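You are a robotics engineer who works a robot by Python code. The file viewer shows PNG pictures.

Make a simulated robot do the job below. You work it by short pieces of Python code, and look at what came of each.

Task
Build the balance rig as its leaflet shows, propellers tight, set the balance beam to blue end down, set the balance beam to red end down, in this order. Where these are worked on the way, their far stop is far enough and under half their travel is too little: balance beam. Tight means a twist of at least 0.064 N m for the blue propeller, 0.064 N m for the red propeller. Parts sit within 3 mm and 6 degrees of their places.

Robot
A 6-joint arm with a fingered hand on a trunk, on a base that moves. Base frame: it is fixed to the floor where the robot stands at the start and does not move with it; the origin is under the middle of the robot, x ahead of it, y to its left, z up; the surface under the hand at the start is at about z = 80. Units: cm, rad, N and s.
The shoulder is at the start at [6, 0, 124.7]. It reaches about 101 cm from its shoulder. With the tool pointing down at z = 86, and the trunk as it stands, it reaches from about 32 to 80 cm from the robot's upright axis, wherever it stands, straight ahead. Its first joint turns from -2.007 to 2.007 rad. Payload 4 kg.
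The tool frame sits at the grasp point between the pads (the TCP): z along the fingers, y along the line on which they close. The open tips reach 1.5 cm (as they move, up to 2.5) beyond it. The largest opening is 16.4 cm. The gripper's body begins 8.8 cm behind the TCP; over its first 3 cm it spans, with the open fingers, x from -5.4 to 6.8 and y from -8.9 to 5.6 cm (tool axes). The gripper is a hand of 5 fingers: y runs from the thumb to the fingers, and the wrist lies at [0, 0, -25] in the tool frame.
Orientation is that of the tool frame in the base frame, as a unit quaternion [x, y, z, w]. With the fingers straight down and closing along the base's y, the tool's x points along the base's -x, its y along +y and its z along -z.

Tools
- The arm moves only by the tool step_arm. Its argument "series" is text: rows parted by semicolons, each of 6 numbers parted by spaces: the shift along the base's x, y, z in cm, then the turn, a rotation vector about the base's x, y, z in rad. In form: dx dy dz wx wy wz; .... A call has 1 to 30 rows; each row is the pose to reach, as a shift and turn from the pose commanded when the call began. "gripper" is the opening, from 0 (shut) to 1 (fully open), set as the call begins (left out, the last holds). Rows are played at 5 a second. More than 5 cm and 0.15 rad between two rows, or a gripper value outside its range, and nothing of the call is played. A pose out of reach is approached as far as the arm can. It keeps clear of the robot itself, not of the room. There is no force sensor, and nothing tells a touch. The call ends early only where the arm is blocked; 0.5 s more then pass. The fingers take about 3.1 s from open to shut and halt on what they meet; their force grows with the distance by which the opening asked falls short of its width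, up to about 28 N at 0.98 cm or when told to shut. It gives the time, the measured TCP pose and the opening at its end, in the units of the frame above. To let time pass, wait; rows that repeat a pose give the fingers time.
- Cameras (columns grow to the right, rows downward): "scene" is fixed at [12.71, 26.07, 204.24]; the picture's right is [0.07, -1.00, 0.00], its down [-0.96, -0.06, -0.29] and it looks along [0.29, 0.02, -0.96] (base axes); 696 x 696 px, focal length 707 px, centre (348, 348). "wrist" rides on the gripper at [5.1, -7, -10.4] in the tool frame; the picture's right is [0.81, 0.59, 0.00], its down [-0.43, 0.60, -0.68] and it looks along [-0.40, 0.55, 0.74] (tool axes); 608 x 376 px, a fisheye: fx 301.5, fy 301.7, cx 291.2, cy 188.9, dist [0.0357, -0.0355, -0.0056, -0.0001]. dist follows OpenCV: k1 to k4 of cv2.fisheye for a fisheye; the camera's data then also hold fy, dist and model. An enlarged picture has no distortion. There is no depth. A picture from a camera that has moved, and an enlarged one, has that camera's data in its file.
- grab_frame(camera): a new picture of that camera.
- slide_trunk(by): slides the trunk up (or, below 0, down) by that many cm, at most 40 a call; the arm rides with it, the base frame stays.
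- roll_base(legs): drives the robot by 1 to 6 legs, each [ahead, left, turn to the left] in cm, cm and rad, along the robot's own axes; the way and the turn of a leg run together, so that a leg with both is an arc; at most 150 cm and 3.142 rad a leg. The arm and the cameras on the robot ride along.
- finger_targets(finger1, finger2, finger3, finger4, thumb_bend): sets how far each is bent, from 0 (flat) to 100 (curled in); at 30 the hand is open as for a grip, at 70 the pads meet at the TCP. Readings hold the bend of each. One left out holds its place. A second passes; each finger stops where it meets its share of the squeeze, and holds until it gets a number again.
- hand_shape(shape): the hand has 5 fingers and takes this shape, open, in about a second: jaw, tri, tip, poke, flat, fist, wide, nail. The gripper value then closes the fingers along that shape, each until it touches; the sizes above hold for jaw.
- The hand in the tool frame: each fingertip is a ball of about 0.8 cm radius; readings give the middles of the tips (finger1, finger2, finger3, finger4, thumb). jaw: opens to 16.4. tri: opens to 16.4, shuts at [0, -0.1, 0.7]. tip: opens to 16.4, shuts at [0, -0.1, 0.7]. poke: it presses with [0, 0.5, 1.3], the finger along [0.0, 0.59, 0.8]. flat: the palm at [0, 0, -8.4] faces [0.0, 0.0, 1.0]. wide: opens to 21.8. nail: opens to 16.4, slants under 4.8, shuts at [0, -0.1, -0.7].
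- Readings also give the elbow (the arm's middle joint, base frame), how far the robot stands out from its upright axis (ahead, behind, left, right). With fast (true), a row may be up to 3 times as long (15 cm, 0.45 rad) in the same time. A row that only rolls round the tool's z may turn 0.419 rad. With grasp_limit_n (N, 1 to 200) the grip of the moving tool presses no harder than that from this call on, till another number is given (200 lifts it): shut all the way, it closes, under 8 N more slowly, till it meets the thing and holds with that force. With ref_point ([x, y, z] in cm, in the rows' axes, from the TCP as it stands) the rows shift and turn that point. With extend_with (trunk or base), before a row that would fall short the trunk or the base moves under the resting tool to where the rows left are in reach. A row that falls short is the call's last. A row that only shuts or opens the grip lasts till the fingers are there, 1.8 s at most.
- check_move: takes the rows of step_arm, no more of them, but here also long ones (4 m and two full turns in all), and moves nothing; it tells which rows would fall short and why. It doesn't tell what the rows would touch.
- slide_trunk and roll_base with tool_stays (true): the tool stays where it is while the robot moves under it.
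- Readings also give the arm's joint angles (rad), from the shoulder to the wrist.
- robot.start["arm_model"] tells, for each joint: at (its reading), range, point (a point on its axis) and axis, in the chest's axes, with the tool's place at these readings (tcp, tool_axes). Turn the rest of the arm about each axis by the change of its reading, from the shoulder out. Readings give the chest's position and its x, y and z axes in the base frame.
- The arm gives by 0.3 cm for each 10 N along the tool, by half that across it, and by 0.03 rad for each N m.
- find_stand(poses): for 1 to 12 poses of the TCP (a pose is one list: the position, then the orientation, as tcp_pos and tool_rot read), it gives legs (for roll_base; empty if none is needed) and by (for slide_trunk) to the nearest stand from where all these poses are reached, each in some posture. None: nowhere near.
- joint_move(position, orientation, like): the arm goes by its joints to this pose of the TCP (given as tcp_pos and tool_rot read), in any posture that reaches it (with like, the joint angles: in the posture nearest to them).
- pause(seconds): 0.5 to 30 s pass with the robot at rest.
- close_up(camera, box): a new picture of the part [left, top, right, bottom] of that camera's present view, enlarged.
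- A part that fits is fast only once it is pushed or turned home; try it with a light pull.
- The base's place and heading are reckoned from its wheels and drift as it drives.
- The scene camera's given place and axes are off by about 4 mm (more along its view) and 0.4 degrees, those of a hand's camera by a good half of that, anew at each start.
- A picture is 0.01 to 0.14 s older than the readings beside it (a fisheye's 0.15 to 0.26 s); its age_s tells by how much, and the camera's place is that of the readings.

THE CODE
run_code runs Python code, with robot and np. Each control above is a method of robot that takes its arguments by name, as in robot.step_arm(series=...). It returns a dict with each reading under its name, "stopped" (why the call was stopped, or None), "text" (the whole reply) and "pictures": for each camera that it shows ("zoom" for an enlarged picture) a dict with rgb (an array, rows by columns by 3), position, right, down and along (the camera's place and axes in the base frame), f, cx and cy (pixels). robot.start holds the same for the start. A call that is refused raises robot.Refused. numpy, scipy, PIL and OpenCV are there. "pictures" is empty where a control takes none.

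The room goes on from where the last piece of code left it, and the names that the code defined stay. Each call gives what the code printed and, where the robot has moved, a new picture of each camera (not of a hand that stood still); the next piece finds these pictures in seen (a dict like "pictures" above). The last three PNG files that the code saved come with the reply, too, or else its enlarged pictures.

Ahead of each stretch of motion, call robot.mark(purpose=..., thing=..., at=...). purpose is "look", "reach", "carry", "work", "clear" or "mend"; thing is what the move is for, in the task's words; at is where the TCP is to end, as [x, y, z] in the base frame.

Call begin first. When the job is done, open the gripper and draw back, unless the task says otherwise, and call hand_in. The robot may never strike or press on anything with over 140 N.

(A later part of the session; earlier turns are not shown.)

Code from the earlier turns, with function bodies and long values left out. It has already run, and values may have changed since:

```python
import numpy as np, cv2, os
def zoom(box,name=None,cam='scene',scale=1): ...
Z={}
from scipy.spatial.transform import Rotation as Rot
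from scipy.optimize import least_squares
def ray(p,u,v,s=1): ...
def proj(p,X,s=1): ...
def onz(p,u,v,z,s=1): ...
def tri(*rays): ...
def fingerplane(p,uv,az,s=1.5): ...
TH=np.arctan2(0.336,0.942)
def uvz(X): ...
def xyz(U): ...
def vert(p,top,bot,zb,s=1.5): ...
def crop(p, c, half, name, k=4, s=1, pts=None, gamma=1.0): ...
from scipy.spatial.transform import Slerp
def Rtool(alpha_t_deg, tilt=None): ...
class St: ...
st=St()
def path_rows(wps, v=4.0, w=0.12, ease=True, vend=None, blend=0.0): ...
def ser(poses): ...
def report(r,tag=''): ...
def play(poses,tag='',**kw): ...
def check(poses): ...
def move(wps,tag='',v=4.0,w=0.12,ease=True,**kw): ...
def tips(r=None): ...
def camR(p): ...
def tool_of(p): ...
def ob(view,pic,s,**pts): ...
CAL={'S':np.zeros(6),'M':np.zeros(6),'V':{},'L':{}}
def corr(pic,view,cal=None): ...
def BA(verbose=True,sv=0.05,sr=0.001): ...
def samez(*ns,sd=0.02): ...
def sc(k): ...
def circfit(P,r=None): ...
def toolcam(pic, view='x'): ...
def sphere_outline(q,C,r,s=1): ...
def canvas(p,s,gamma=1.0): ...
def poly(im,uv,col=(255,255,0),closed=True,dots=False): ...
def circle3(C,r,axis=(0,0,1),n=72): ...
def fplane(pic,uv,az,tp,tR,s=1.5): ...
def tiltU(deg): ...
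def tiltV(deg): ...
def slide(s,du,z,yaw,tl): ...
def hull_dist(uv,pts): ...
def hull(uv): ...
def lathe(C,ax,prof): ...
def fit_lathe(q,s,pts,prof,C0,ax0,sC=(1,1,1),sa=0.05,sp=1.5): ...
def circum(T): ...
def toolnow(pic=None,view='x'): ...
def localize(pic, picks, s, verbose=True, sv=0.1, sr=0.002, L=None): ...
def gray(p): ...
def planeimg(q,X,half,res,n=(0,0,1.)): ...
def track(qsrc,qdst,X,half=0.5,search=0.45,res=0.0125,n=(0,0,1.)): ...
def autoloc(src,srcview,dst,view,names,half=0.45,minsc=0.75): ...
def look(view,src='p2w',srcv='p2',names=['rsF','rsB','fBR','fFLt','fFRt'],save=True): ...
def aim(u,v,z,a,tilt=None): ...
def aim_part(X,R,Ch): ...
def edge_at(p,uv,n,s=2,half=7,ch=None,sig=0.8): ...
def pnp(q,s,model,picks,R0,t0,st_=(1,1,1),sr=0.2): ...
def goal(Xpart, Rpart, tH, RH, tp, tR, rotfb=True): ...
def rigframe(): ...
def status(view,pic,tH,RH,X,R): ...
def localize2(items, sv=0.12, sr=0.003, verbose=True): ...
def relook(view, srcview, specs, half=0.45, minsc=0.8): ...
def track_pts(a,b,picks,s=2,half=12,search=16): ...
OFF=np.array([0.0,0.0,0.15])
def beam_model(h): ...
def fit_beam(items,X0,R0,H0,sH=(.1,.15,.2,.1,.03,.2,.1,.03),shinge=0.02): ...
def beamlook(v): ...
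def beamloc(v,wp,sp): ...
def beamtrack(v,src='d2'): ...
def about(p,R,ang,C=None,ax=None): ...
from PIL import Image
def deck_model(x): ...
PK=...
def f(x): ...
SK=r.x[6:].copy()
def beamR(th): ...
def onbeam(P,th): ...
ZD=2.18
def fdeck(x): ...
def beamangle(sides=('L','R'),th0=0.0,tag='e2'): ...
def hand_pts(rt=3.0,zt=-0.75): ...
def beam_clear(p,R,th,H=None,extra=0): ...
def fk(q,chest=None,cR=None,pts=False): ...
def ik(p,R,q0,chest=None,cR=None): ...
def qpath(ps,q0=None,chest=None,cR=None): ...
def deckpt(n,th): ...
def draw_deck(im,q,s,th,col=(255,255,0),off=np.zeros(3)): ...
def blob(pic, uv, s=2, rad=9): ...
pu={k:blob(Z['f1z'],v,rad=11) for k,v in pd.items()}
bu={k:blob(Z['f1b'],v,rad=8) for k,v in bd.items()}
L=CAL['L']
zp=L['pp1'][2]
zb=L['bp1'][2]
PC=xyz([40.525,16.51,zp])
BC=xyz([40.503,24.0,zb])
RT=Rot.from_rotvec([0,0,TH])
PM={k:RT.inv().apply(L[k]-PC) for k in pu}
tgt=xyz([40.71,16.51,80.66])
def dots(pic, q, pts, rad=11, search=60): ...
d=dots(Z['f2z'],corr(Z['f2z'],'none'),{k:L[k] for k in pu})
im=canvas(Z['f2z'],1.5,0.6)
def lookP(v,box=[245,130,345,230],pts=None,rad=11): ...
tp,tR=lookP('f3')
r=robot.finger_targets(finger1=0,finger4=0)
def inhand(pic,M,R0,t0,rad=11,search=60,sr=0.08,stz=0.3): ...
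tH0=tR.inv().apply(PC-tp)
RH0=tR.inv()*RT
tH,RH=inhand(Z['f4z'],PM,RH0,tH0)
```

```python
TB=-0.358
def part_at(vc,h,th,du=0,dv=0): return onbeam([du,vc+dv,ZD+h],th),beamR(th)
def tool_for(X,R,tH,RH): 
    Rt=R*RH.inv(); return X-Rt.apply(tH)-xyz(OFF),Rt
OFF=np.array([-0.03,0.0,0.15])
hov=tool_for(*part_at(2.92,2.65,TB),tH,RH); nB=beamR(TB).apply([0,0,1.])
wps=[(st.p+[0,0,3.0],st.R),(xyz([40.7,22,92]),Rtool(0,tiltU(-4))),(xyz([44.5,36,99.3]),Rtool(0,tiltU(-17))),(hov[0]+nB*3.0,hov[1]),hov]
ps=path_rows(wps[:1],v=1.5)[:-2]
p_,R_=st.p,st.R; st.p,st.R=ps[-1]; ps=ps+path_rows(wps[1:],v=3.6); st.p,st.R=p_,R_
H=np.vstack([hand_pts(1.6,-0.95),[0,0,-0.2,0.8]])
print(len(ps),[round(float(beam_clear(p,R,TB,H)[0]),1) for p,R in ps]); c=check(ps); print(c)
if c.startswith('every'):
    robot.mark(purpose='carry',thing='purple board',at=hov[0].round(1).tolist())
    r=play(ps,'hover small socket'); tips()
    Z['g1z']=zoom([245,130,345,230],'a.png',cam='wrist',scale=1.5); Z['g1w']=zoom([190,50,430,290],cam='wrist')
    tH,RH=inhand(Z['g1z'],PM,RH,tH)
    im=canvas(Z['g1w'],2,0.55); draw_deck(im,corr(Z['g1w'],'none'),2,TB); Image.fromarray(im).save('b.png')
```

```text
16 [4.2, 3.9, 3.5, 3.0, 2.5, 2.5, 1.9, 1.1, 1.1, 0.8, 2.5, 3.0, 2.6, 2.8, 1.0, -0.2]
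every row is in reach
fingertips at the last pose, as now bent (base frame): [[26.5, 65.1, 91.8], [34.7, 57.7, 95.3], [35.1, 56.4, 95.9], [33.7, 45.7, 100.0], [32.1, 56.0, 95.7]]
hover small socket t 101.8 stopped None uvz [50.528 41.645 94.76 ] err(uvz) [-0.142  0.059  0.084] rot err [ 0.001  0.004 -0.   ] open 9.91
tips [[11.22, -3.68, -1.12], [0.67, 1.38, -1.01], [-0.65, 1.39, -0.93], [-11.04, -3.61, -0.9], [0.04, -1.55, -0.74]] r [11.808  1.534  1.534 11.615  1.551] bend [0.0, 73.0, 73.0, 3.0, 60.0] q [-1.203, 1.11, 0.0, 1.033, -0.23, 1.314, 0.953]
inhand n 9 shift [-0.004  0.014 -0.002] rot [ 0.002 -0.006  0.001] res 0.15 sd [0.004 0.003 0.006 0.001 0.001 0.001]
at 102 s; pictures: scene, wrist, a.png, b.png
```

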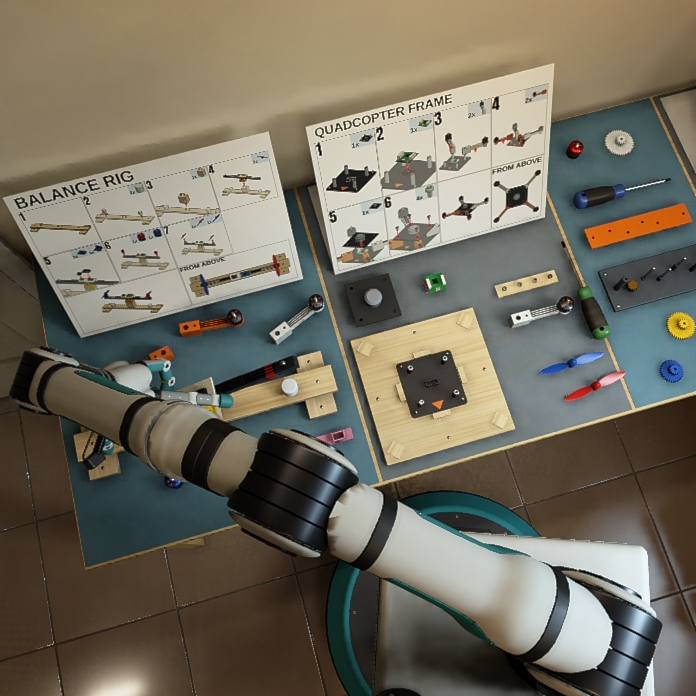

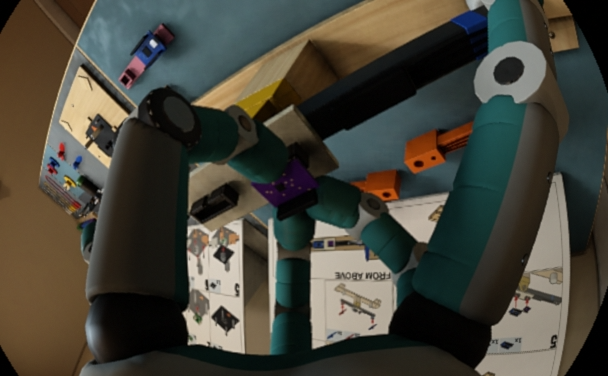

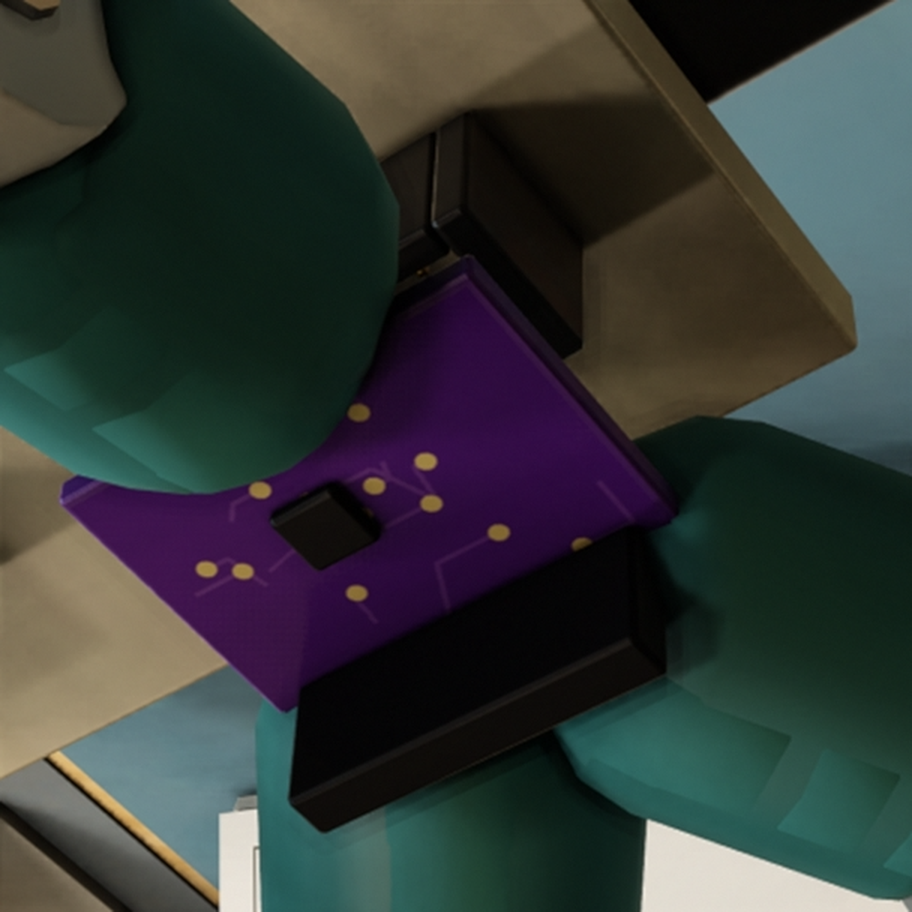

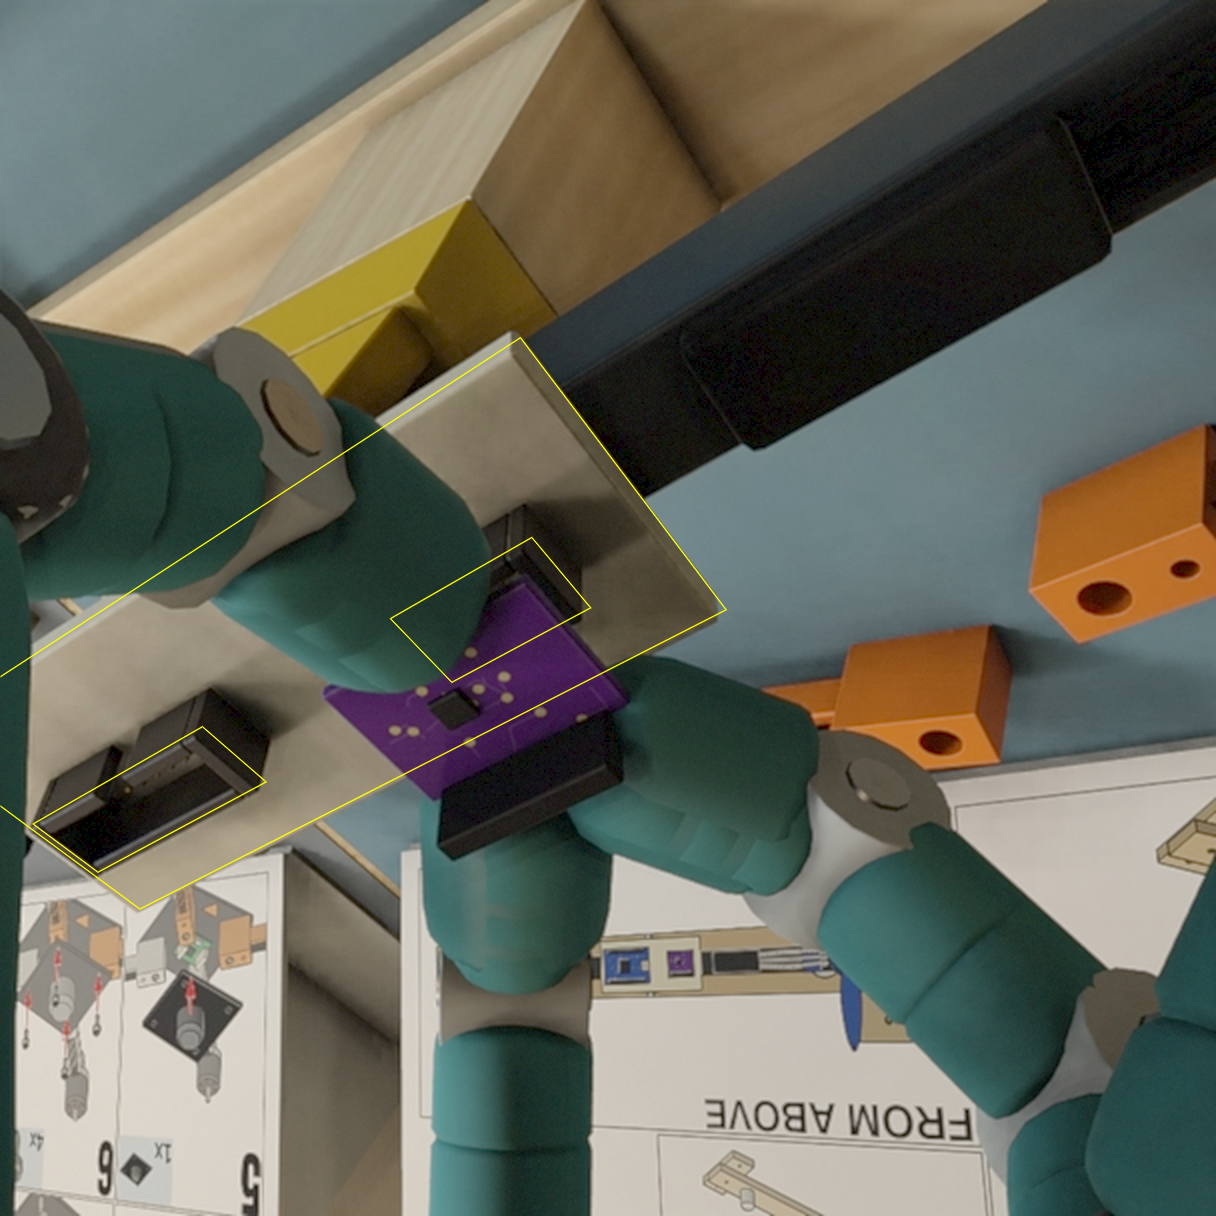

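```python
Z['g1a']=zoom([180,160,260,240],cam='wrist'); Z['g1b']=zoom([270,95,350,175],cam='wrist')
Image.fromarray(canvas(Z['g1a'],2,0.45)).save('a.png'); Image.fromarray(canvas(Z['g1b'],2,0.45)).save('b.png')
beamangle(('R',),TB,'e4')
```

```text
at 102 s; pictures: a.png, b.png, e4R.png
```

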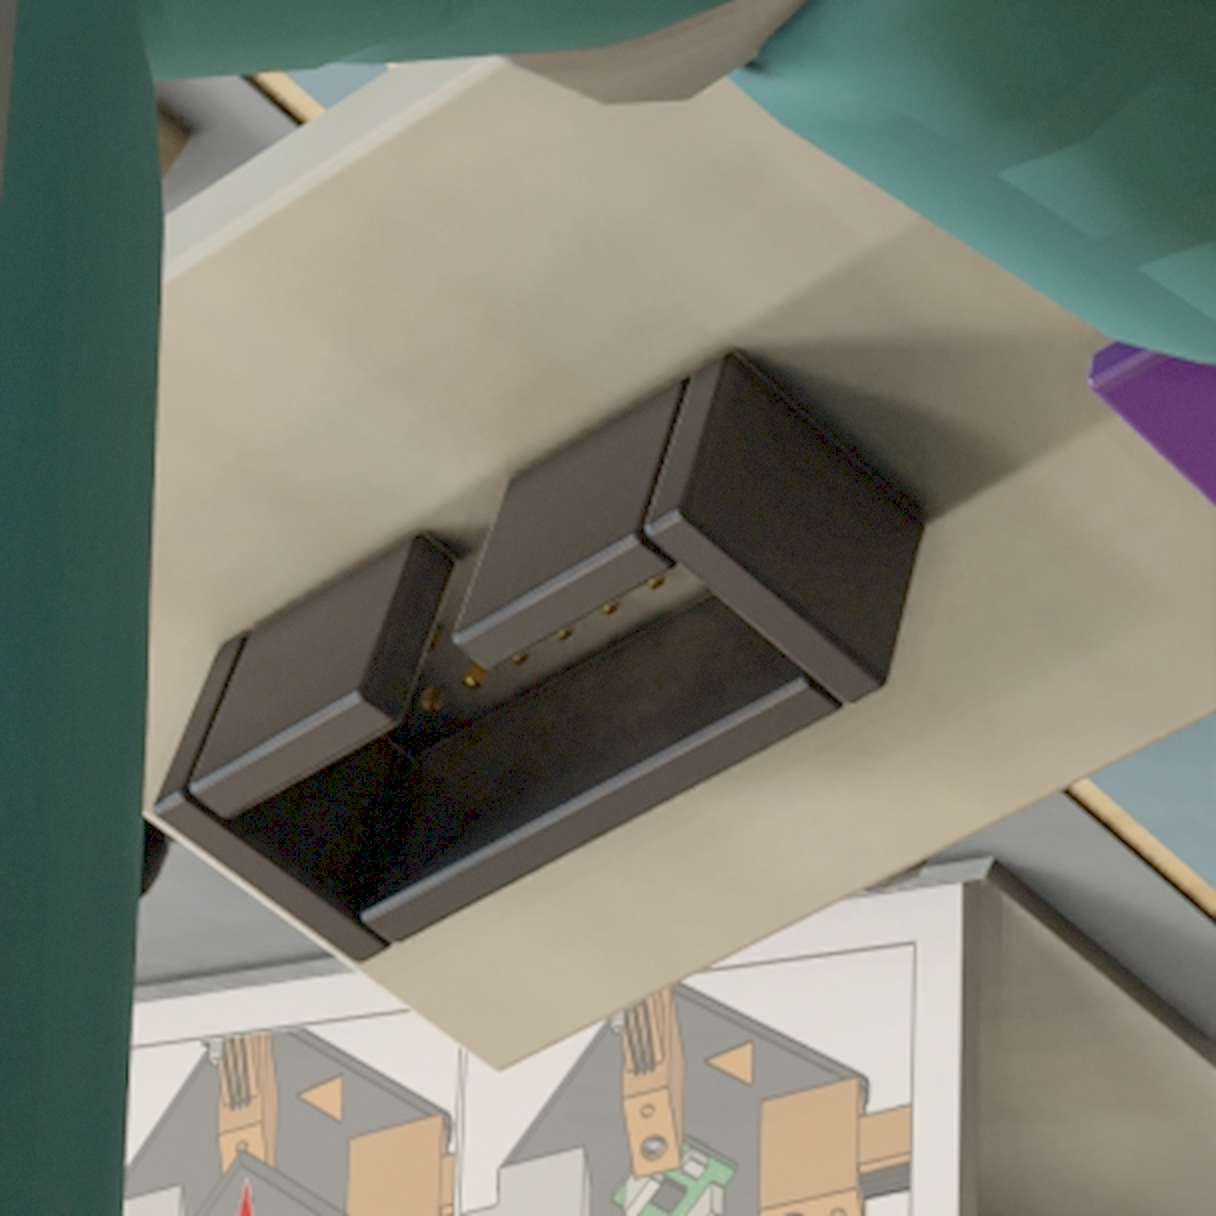

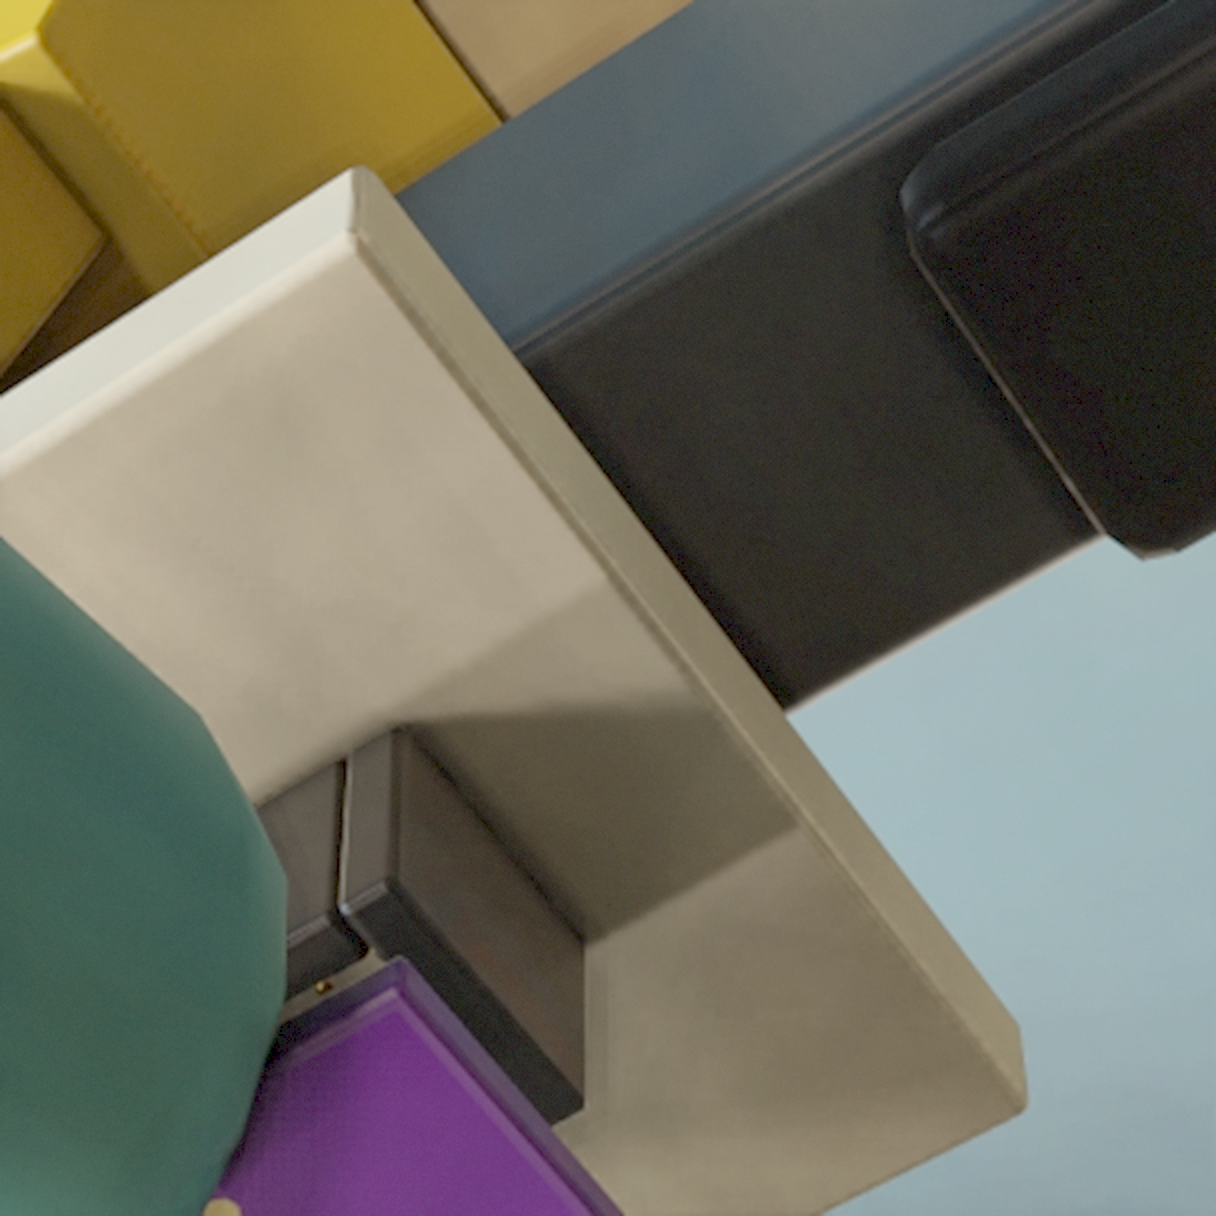

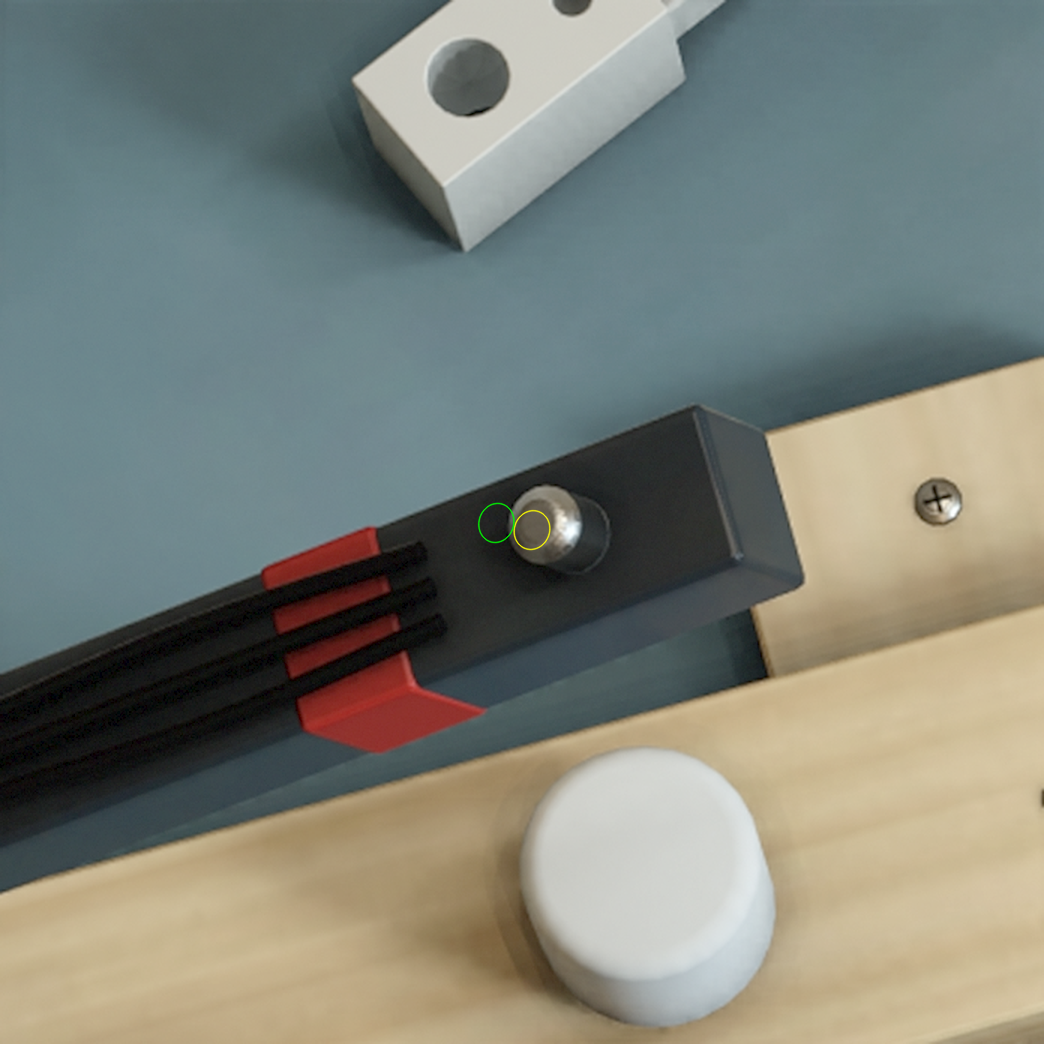

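```python
def deck_model2(x):
    M=deck_model(x[:10]); a,b=x[10:12]
    M.update({'DBR':(a,-b,0),'DFR':(-a,-b,0),'DFL':(-a,b,0),'DBL':(a,b,0)}); return M
PK2=[('g1a',{'LFLb':(731,349),'LFL':(679,510),'LBLb':(925,520),'LBL':(887,686),'LBR':(360,962),'LFR':(154,807),'LFRb':(224,645),'LFLs':(642,531),'LFRs':(187,791),'LBLs':(846,704),'LBRs':(393,944),'LnL':(453,640),'LnR':(359,692),'DBR':(498,1072)}),
     ('g1b',{'DFL':(357,235),'DBL':(1029,1107),'SFLb':(401,724),'SFL':(387,881),'SBLb':(585,943),'SBL':(584,1107),'SFLs':(335,911)})]
PKS={'DBL':(165,501),'DBR':(945,193),'DFR':(1034,567),'DFL':(245,867),'LBR':(840,353),'LFR':(864,454),'LFRb':(907,461),'LBRb':(884,362),'SBR':(365,538),'SFRb':(434,644),'SBRb':(413,547),'SBL':(216,598),'LBL':(596,449)}
def rp(q,R,t,M,pk,s): return (proj(q,R.apply(np.array([M[n] for n in pk],float))+t,s)-np.array(list(pk.values()))).ravel()
def fj(x):
    M=deck_model2(x[:12]); out=[]
    R=Rot.from_rotvec(x[15:18])*beamR(-0.015); t=onbeam([0,0,ZD],-0.015)+x[12:15]
    for k,pk in PK: out.append(rp(corr(Z[k],'none'),R,t,M,pk,2)/(1.2 if k=='deck' else 2.0))
    R=Rot.from_rotvec(x[21:24])*beamR(TB); t=onbeam([0,0,ZD],TB)+x[18:21]
    for k,pk in PK2: out.append(rp(corr(Z[k],'none'),R,t,M,pk,2)/2.0)
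    R=Rot.from_rotvec(x[27:30])*beamR(TB); t=onbeam([0,0,ZD],TB)+x[24:27]
    out.append(rp(sc('e3C'),R,t,M,PKS,1.8)/1.5)
    out+= [x[12:15]/0.15,x[15:18]/0.008,x[18:21]/0.15,x[21:24]/0.006,x[24:27]/0.1,x[27:30]/0.004]
    return np.concatenate(out)
s_=least_squares(fj,np.r_[SK,2,4.7,np.zeros(18)],x_scale='jac'); x=s_.x; sd=np.sqrt(np.diag(np.linalg.inv(s_.jac.T@s_.jac)))
print(x[:12].round(3),sd[:12].round(3)); print(uvz(x[12:].reshape(-1,3)).round(3),sd[18:24]); print(np.sqrt((s_.fun**2).mean()),np.abs(s_.fun).max())
SK2=x[:12].copy(); DM=deck_model2(SK2)
Rdk=Rot.from_rotvec(x[21:24])*beamR(TB); tdk=onbeam([0,0,ZD],TB)+x[18:21]
tp,tR=tool_of(Z['g1a']); 
print('board in deck frame',Rdk.inv().apply(tp+tR.apply(tH)-tdk)-[0,SK2[2],0],'rot',(Rdk.inv()*tR*RH).as_rotvec())
print('tool-cmd in deck axes',beamR(TB).inv().apply(tp-x[18:21]-st.p))
```

```text
[-2.208  1.439  2.913  0.911  0.534  0.89   0.197  0.251 -0.003  0.003  1.982  4.701] [0.007 0.004 0.007 0.003 0.002 0.005 0.003 0.004 0.005 0.007 0.005 0.01 ]
[[ 0.097  0.059  0.048]
 [ 0.001 -0.009  0.004]
 [ 0.04  -0.074  0.103]
 [ 0.014 -0.001  0.006]
 [ 0.021 -0.03  -0.002]
 [ 0.001 -0.001  0.003]] [0.024 0.02  0.019 0.002 0.002 0.001]
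0.8172075899564529 2.205226400159346
board in deck frame [-0.105  0.229  2.458] rot [-0.009 -0.    -0.005]
tool-cmd in deck axes [-0.157  0.124 -0.008]
at 102 s; pictures: none, as the robot has not moved
```

```python
class Trk:
    # follows a rigid thing in the tool frame from reference close-ups
    def __init__(s,items,R,t):
        # items: (picture, {name: model point}); R,t: the thing's pose in the tool frame then
        s.items=items; s.R0=R; s.t0=t; s.R=R; s.t=t
    def look(s,Rg,tg,half=0.3,search=0.4,minsc=0.8,sr=0.004,tag=None,size=40):
        obs=[]; pics=[]; wf=toolcam(WFULL)
        for pic,M in s.items:
            X=np.array(list(M.values()),float); c=np.atleast_2d(proj(wf,Rg.apply(X)+tg)); c=(c.min(0)+c.max(0))/2
            c=np.clip(c,[size,size],[608-size,376-size]); new=zoom([int(c[0]-size),int(c[1]-size),int(c[0]+size),int(c[1]+size)],cam='wrist'); pics.append(new)
            qs=incam(toolcam(pic),s.R0,s.t0); qd=incam(toolcam(new),Rg,tg)
            for n,p in zip(M,X):
                u0=proj(qd,p)
                if not(25<u0[0]<583 and 25<u0[1]<583): continue
                uv,sc_=track(qs,qd,p,half,search,0.008)
                if sc_>minsc: obs.append((n,toolcam(new),p,uv))
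        def g(x):
            R=Rg*Rot.from_rotvec(x[3:]); t=tg+Rg.apply(x[:3])
            return np.concatenate([(proj(q,R.apply(p)+t)-uv)/0.7 for n,q,p,uv in obs]+[x[:3]/0.5,x[3:]/sr])
        r=least_squares(g,np.zeros(6),x_scale=[1,1,1,.05,.05,.05],loss='soft_l1'); e=np.abs(r.fun[:-6]*0.7).reshape(-1,2).max(1)
        print('trk',{o[0]:round(float(a),1) for o,a in zip(obs,e)},'shift',r.x[:3],'rot',r.x[3:])
        s.R=Rg*Rot.from_rotvec(r.x[3:]); s.t=tg+Rg.apply(r.x[:3]); s.pics=pics; return s.R,s.t
def incam(q,R,t):
    q=dict(q); Ri=R.inv(); q['position']=Ri.apply(np.array(q['position'])-t)
    for k in('right','down','along'): q[k]=Ri.apply(q[k])
    return q
WFULL=robot.grab_frame(camera='wrist')['pictures']['wrist']
DK=Trk([(Z['g1a'],{n:DM[n] for n in('LFLb','LFL','LBLb','LBL','LBR','LnL','LnR','DBR')}),(Z['g1b'],{n:DM[n] for n in('DFL','DBL','SFLb','SBLb')})],tR.inv()*Rdk,tR.inv().apply(tdk-tp))
W={'R':Rdk,'t':tdk}
def board_look(M,vc,box=[245,130,345,230],rad=11,tag='a'):
    global tH,RH
    pic=zoom(box,cam='wrist'); tH,RH=inhand(pic,M,RH,tH,rad); tp,tR=tool_of(pic)
    R,t=DK.look(tR.inv()*W['R'],tR.inv().apply(W['t']-tp))
    o=R.inv().apply(tH-t)-[0,vc,0]; a=(R.inv()*RH).as_rotvec()
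    tl=-R.inv().apply(t); cm=W['R'].inv().apply(st.p-W['t'])
    print('BOARD off',o,'rot',a,'plug tip off',o[:2]+np.cross(a,[0,0,-1.0])[:2],'tool-cmd',tl-cm)
    Image.fromarray(canvas(pic,1.5,0.55)).save(tag+'.png'); return o,a
def step(d,rot=None,rows=2,tag='',**kw):
    # shift in the axes of W; rot turns about the held part
    R=st.R if rot is None else Rot.from_rotvec(W['R'].apply(rot))*st.R
    p=st.p+W['R'].apply(d)+st.R.apply(tH)-R.apply(tH)
    sl=Slerp([0,1],Rot.concatenate([st.R,R])); return play([(st.p+(p-st.p)*a,sl(a)) for a in np.arange(1,rows+1)/rows],tag,**kw)
robot.mark(purpose='carry',thing='purple board',at=(st.p-nB*1.5).round(1).tolist())
r=step([0.09,-0.15,-0.42],rot=[0.003,0,0.003],tag='over socket')
o,a=board_look(PM,SK2[2])
```

```text
over socket t 102.5 stopped None uvz [50.678 41.411 94.47 ] err(uvz) [-0.084  0.104  0.139] rot err [-0.002  0.003 -0.003] open 9.91
inhand n 9 shift [ 0.001 -0.001 -0.001] rot [-0. -0. -0.] res 0.16 sd [0.004 0.003 0.006 0.001 0.001 0.001]
trk {'LFLb': 0.1, 'LFL': 0.4, 'LBLb': 0.2, 'LBL': 0.4, 'LBR': 19.2, 'LnL': 1.2, 'LnR': 0.7, 'DFL': 0.6, 'DBL': 0.6, 'SFLb': 0.8, 'SBLb': 1.3} shift [0.03  0.027 0.072] rot [-0.002  0.     0.002]
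BOARD off [-0.045  0.138  2.104] rot [-0.008 -0.001 -0.005] plug tip off [-0.044  0.131] tool-cmd [-0.148  0.079  0.13 ]
at 103 s; pictures: scene, wrist, a.png
```

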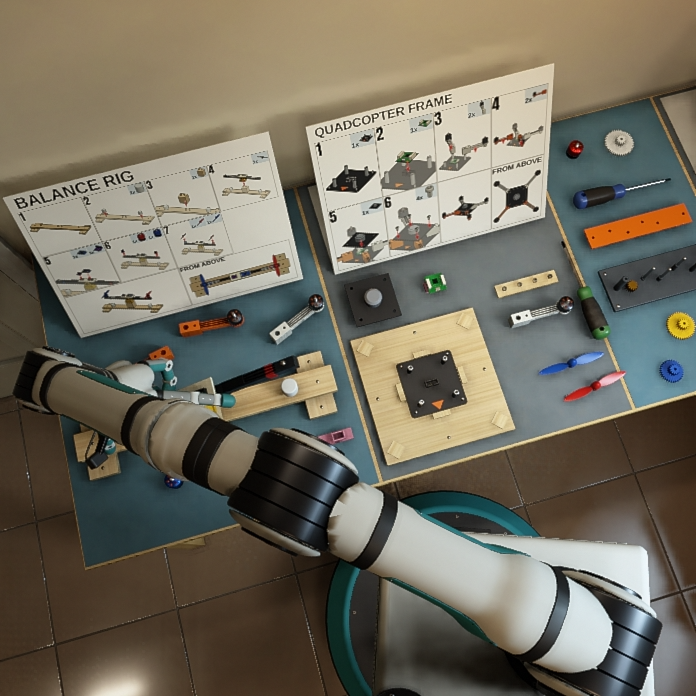

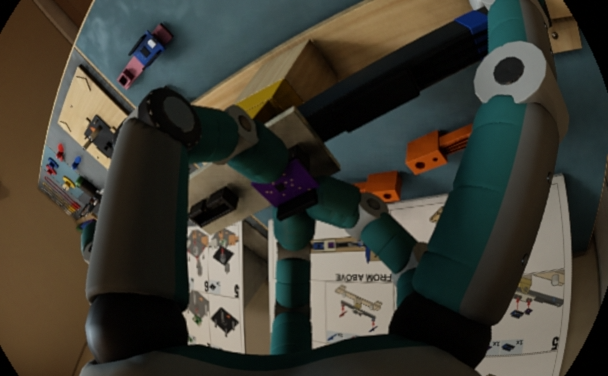

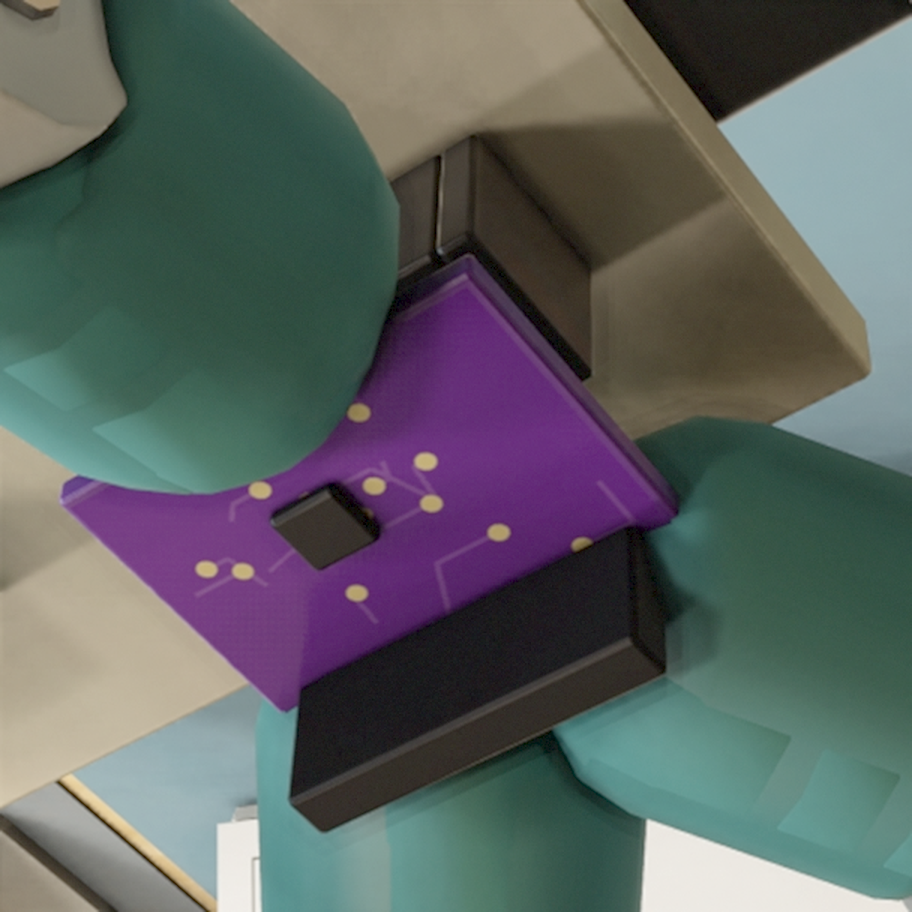

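```python
def steps(ds,tag='',**kw): return play([(st.p+W['R'].apply(d),st.R) for d in ds],tag,**kw)
r=steps([[0.04,-0.13,-0.08],[0.04,-0.13,-0.25],[0.04,-0.13,-0.42]],'engage')
o,a=board_look(PM,SK2[2]); tips()
```

```text
engage t 103.3 stopped None uvz [50.683 41.07  94.31 ] err(uvz) [-0.121  0.026  0.331] rot err [-0.002  0.003 -0.003] open 9.91
inhand n 9 shift [-0.01   0.028  0.056] rot [0.008 0.01  0.002] res 0.11 sd [0.004 0.003 0.006 0.001 0.001 0.001]
trk {'LFLb': 0.4, 'LFL': 0.5, 'LBLb': 0.5, 'LBL': 0.4, 'LnL': 0.2, 'LnR': 0.3, 'DFL': 0.7, 'DBL': 1.0, 'SFLb': 0.9, 'SBLb': 3.6} shift [-0.121  0.124 -0.054] rot [0.001 0.001 0.001]
BOARD off [ 0.002 -0.124  1.903] rot [-0.     0.008 -0.004] plug tip off [-0.006 -0.124] tool-cmd [-0.13  -0.084  0.294]
tips [[11.22, -3.68, -1.12], [0.67, 1.38, -1.01], [-0.65, 1.39, -0.93], [-11.04, -3.61, -0.9], [0.04, -1.64, -0.83]] r [11.808  1.534  1.534 11.615  1.64 ] bend [0.0, 73.0, 73.0, 3.0, 60.0] q [-1.196, 1.108, 0.0, 1.051, -0.234, 1.297, 0.951]
at 103 s; pictures: scene, wrist, a.png
```

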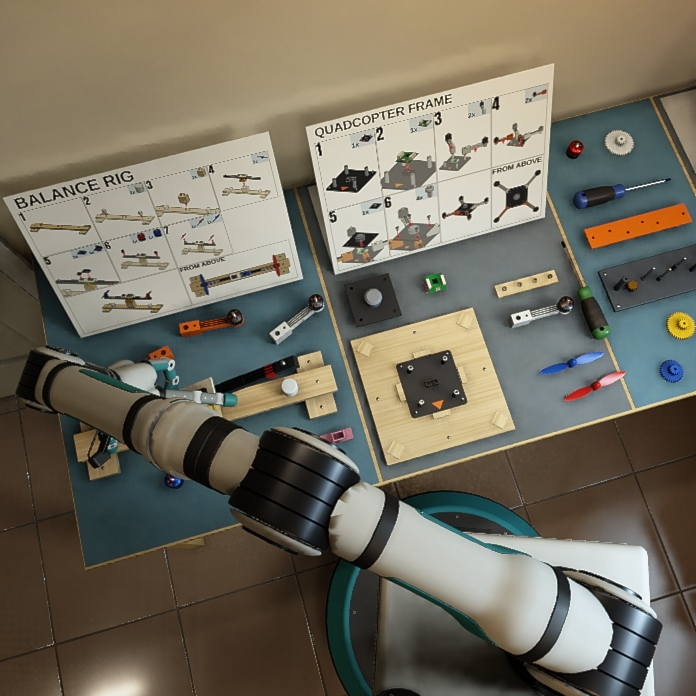

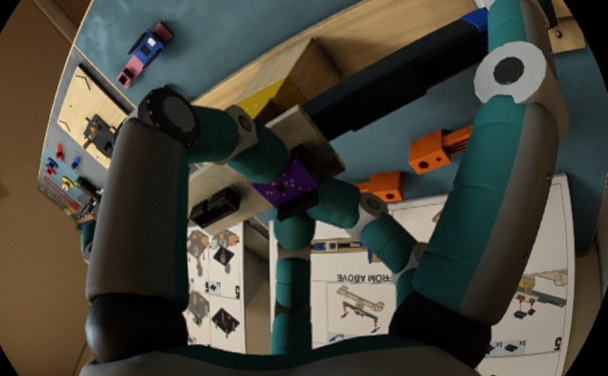

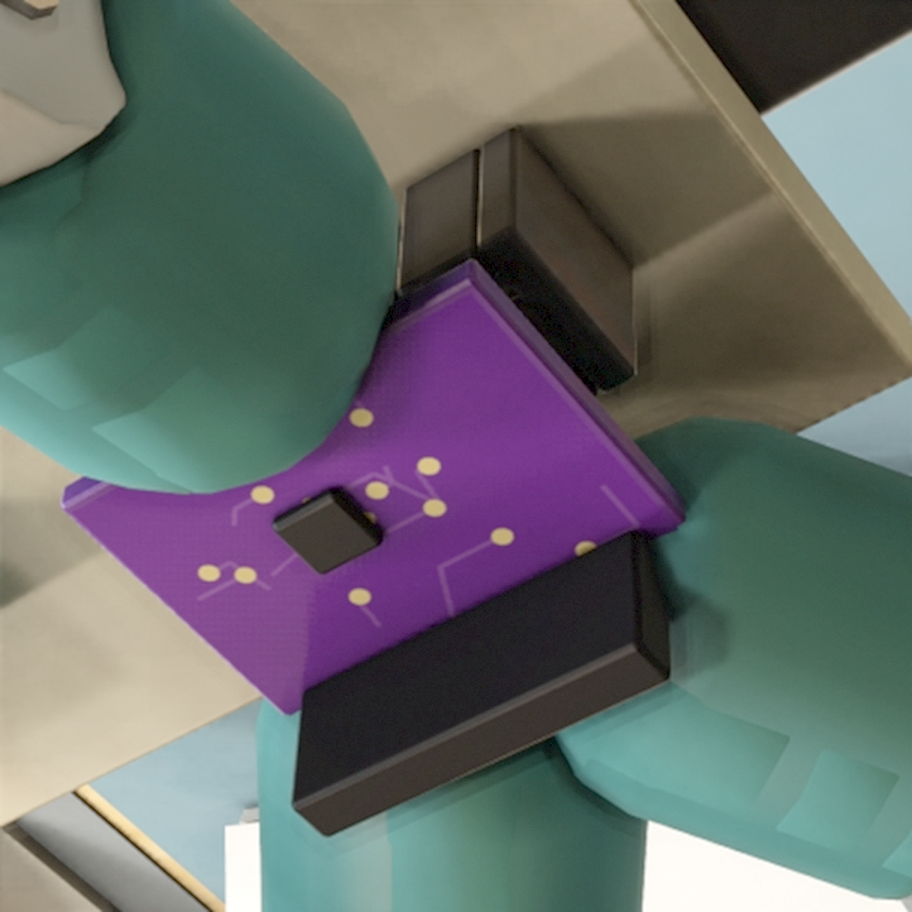

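```python
r=steps([[0,0.07,0],[0,0.14,-0.05]],'slide in')
o,a=board_look(PM,SK2[2])
```

```text
slide in t 103.9 stopped None uvz [50.687 41.111 94.28 ] err(uvz) [-0.116 -0.048  0.395] rot err [-0.002  0.003 -0.003] open 9.91
inhand n 9 shift [-0.009 -0.034  0.029] rot [-0.049  0.006 -0.001] res 0.12 sd [0.004 0.003 0.006 0.001 0.001 0.001]
trk {'LFLb': 0.6, 'LFL': 0.4, 'LBLb': 0.3, 'LBL': 0.5, 'LnL': 0.2, 'LnR': 1.0, 'DFL': 0.4, 'DBL': 0.6, 'SFLb': 1.5, 'SBLb': 3.1} shift [-0.131  0.099 -0.036] rot [-0.001  0.002  0.   ]
BOARD off [ 0.004 -0.077  1.897] rot [-0.048  0.014 -0.004] plug tip off [-0.01  -0.126] tool-cmd [-0.119 -0.141  0.308]
at 104 s; pictures: scene, wrist, a.png
```

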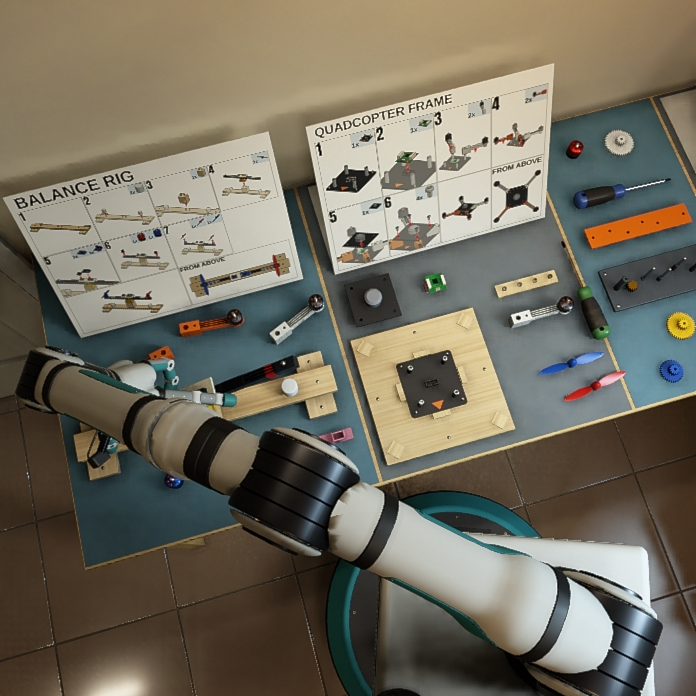

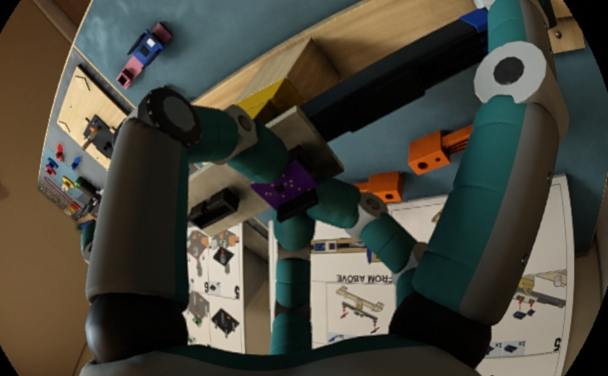

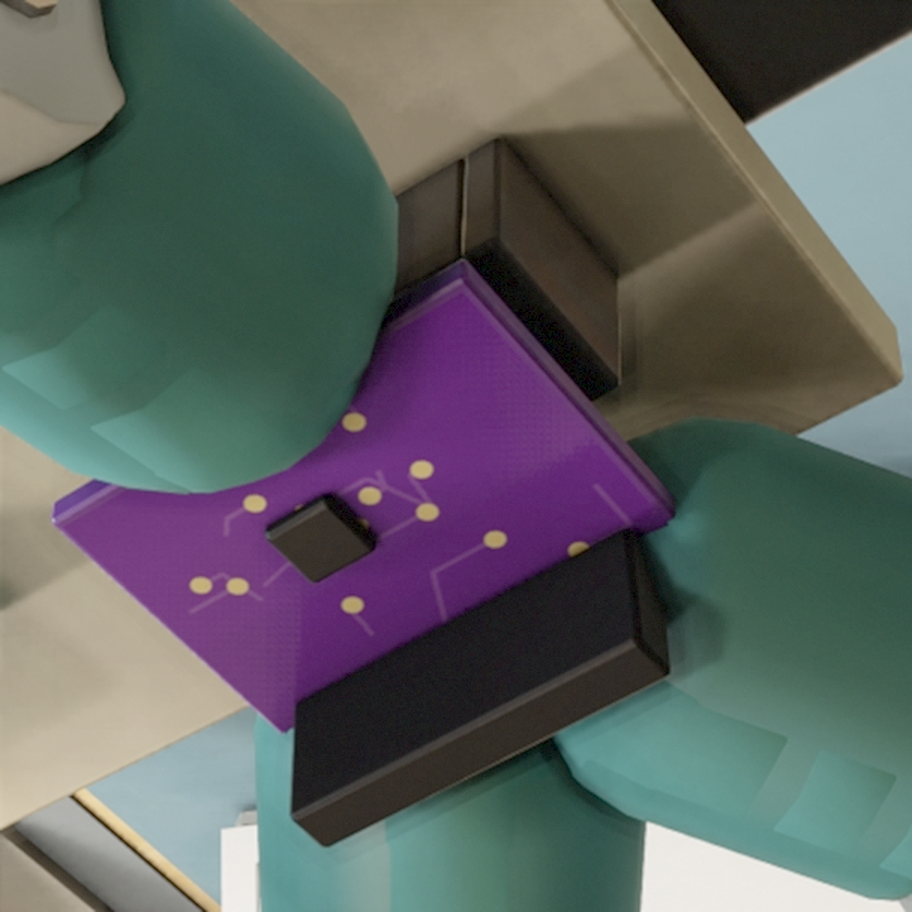

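```python
robot.mark(purpose='mend',thing='purple board',at=(st.p).round(1).tolist())
r=steps([[0,0.0,0.12],[0,0.0,0.24]],'ease')
o,a=board_look(PM,SK2[2])
```

```text
ease t 104.5 stopped None uvz [50.67  41.329 94.34 ] err(uvz) [-0.133  0.09   0.229] rot err [-0.002  0.003 -0.003] open 9.91
inhand n 9 shift [-0.001 -0.007 -0.006] rot [-0.017  0.001 -0.002] res 0.09 sd [0.004 0.003 0.006 0.001 0.001 0.001]
trk {'LFLb': 0.1, 'LFL': 0.8, 'LBLb': 0.2, 'LBL': 0.0, 'LnL': 0.7, 'LnR': 0.6, 'DFL': 0.2, 'DBL': 0.8, 'SFLb': 0.9, 'SBLb': 2.5} shift [-0.105  0.059  0.101] rot [-0.002  0.003  0.   ]
BOARD off [ 0.003 -0.059  1.893] rot [-0.066  0.014 -0.007] plug tip off [-0.011 -0.125] tool-cmd [-0.118 -0.116  0.071]
at 105 s; pictures: scene, wrist, a.png
```

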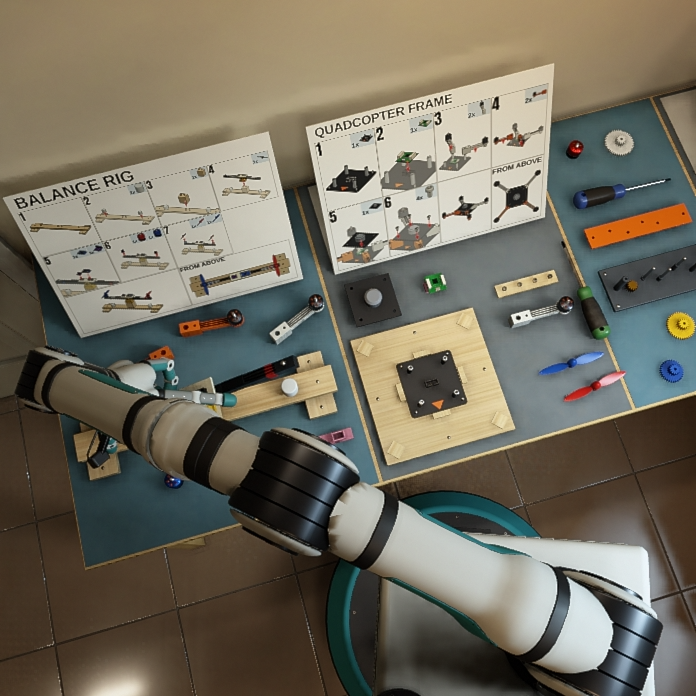

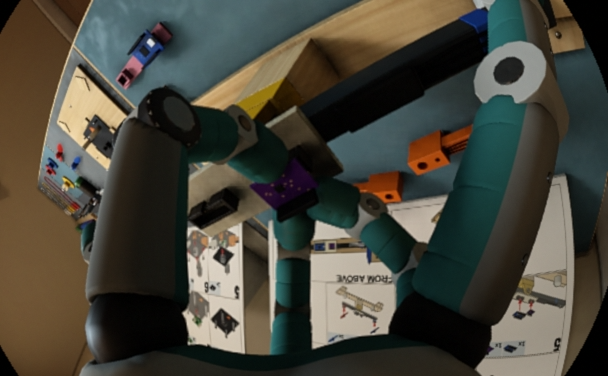

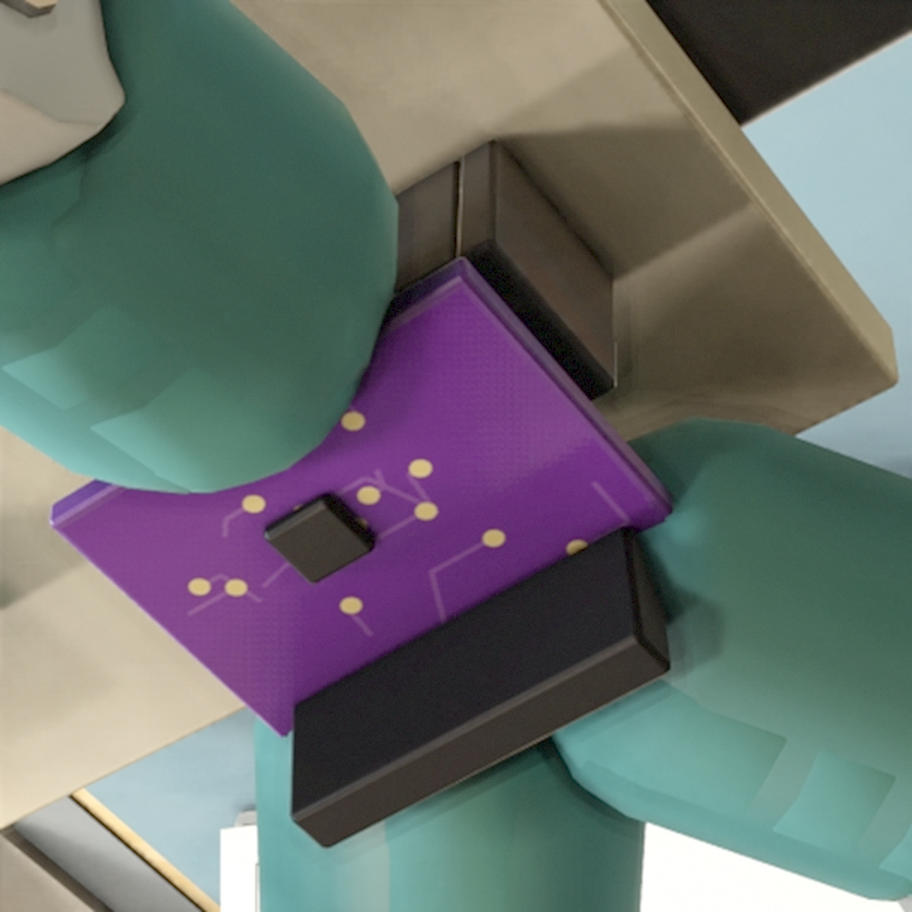

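```python
r=steps([[0,0.0,0.2]],'ease')
o,a=board_look(PM,SK2[2])
```

```text
ease t 105.1 stopped None uvz [50.667 41.171 94.44 ] err(uvz) [-0.135 -0.136  0.141] rot err [-0.002  0.003 -0.003] open 9.91
inhand n 9 shift [-0.004  0.01  -0.062] rot [ 0.037 -0.009 -0.002] res 0.15 sd [0.004 0.003 0.006 0.001 0.001 0.001]
trk {'LFLb': 0.4, 'LFL': 0.5, 'LBLb': 0.3, 'LBL': 0.4, 'LnL': 0.4, 'LnR': 0.7, 'DFL': 0.6, 'DBL': 0.6, 'SFLb': 0.8, 'SBLb': 2.7} shift [-0.134 -0.084 -0.009] rot [-0.     0.001  0.   ]
BOARD off [-0.011 -0.022  1.941] rot [-0.03   0.007 -0.007] plug tip off [-0.018 -0.052] tool-cmd [-0.129 -0.086 -0.019]
at 105 s; pictures: scene, wrist, a.png
```

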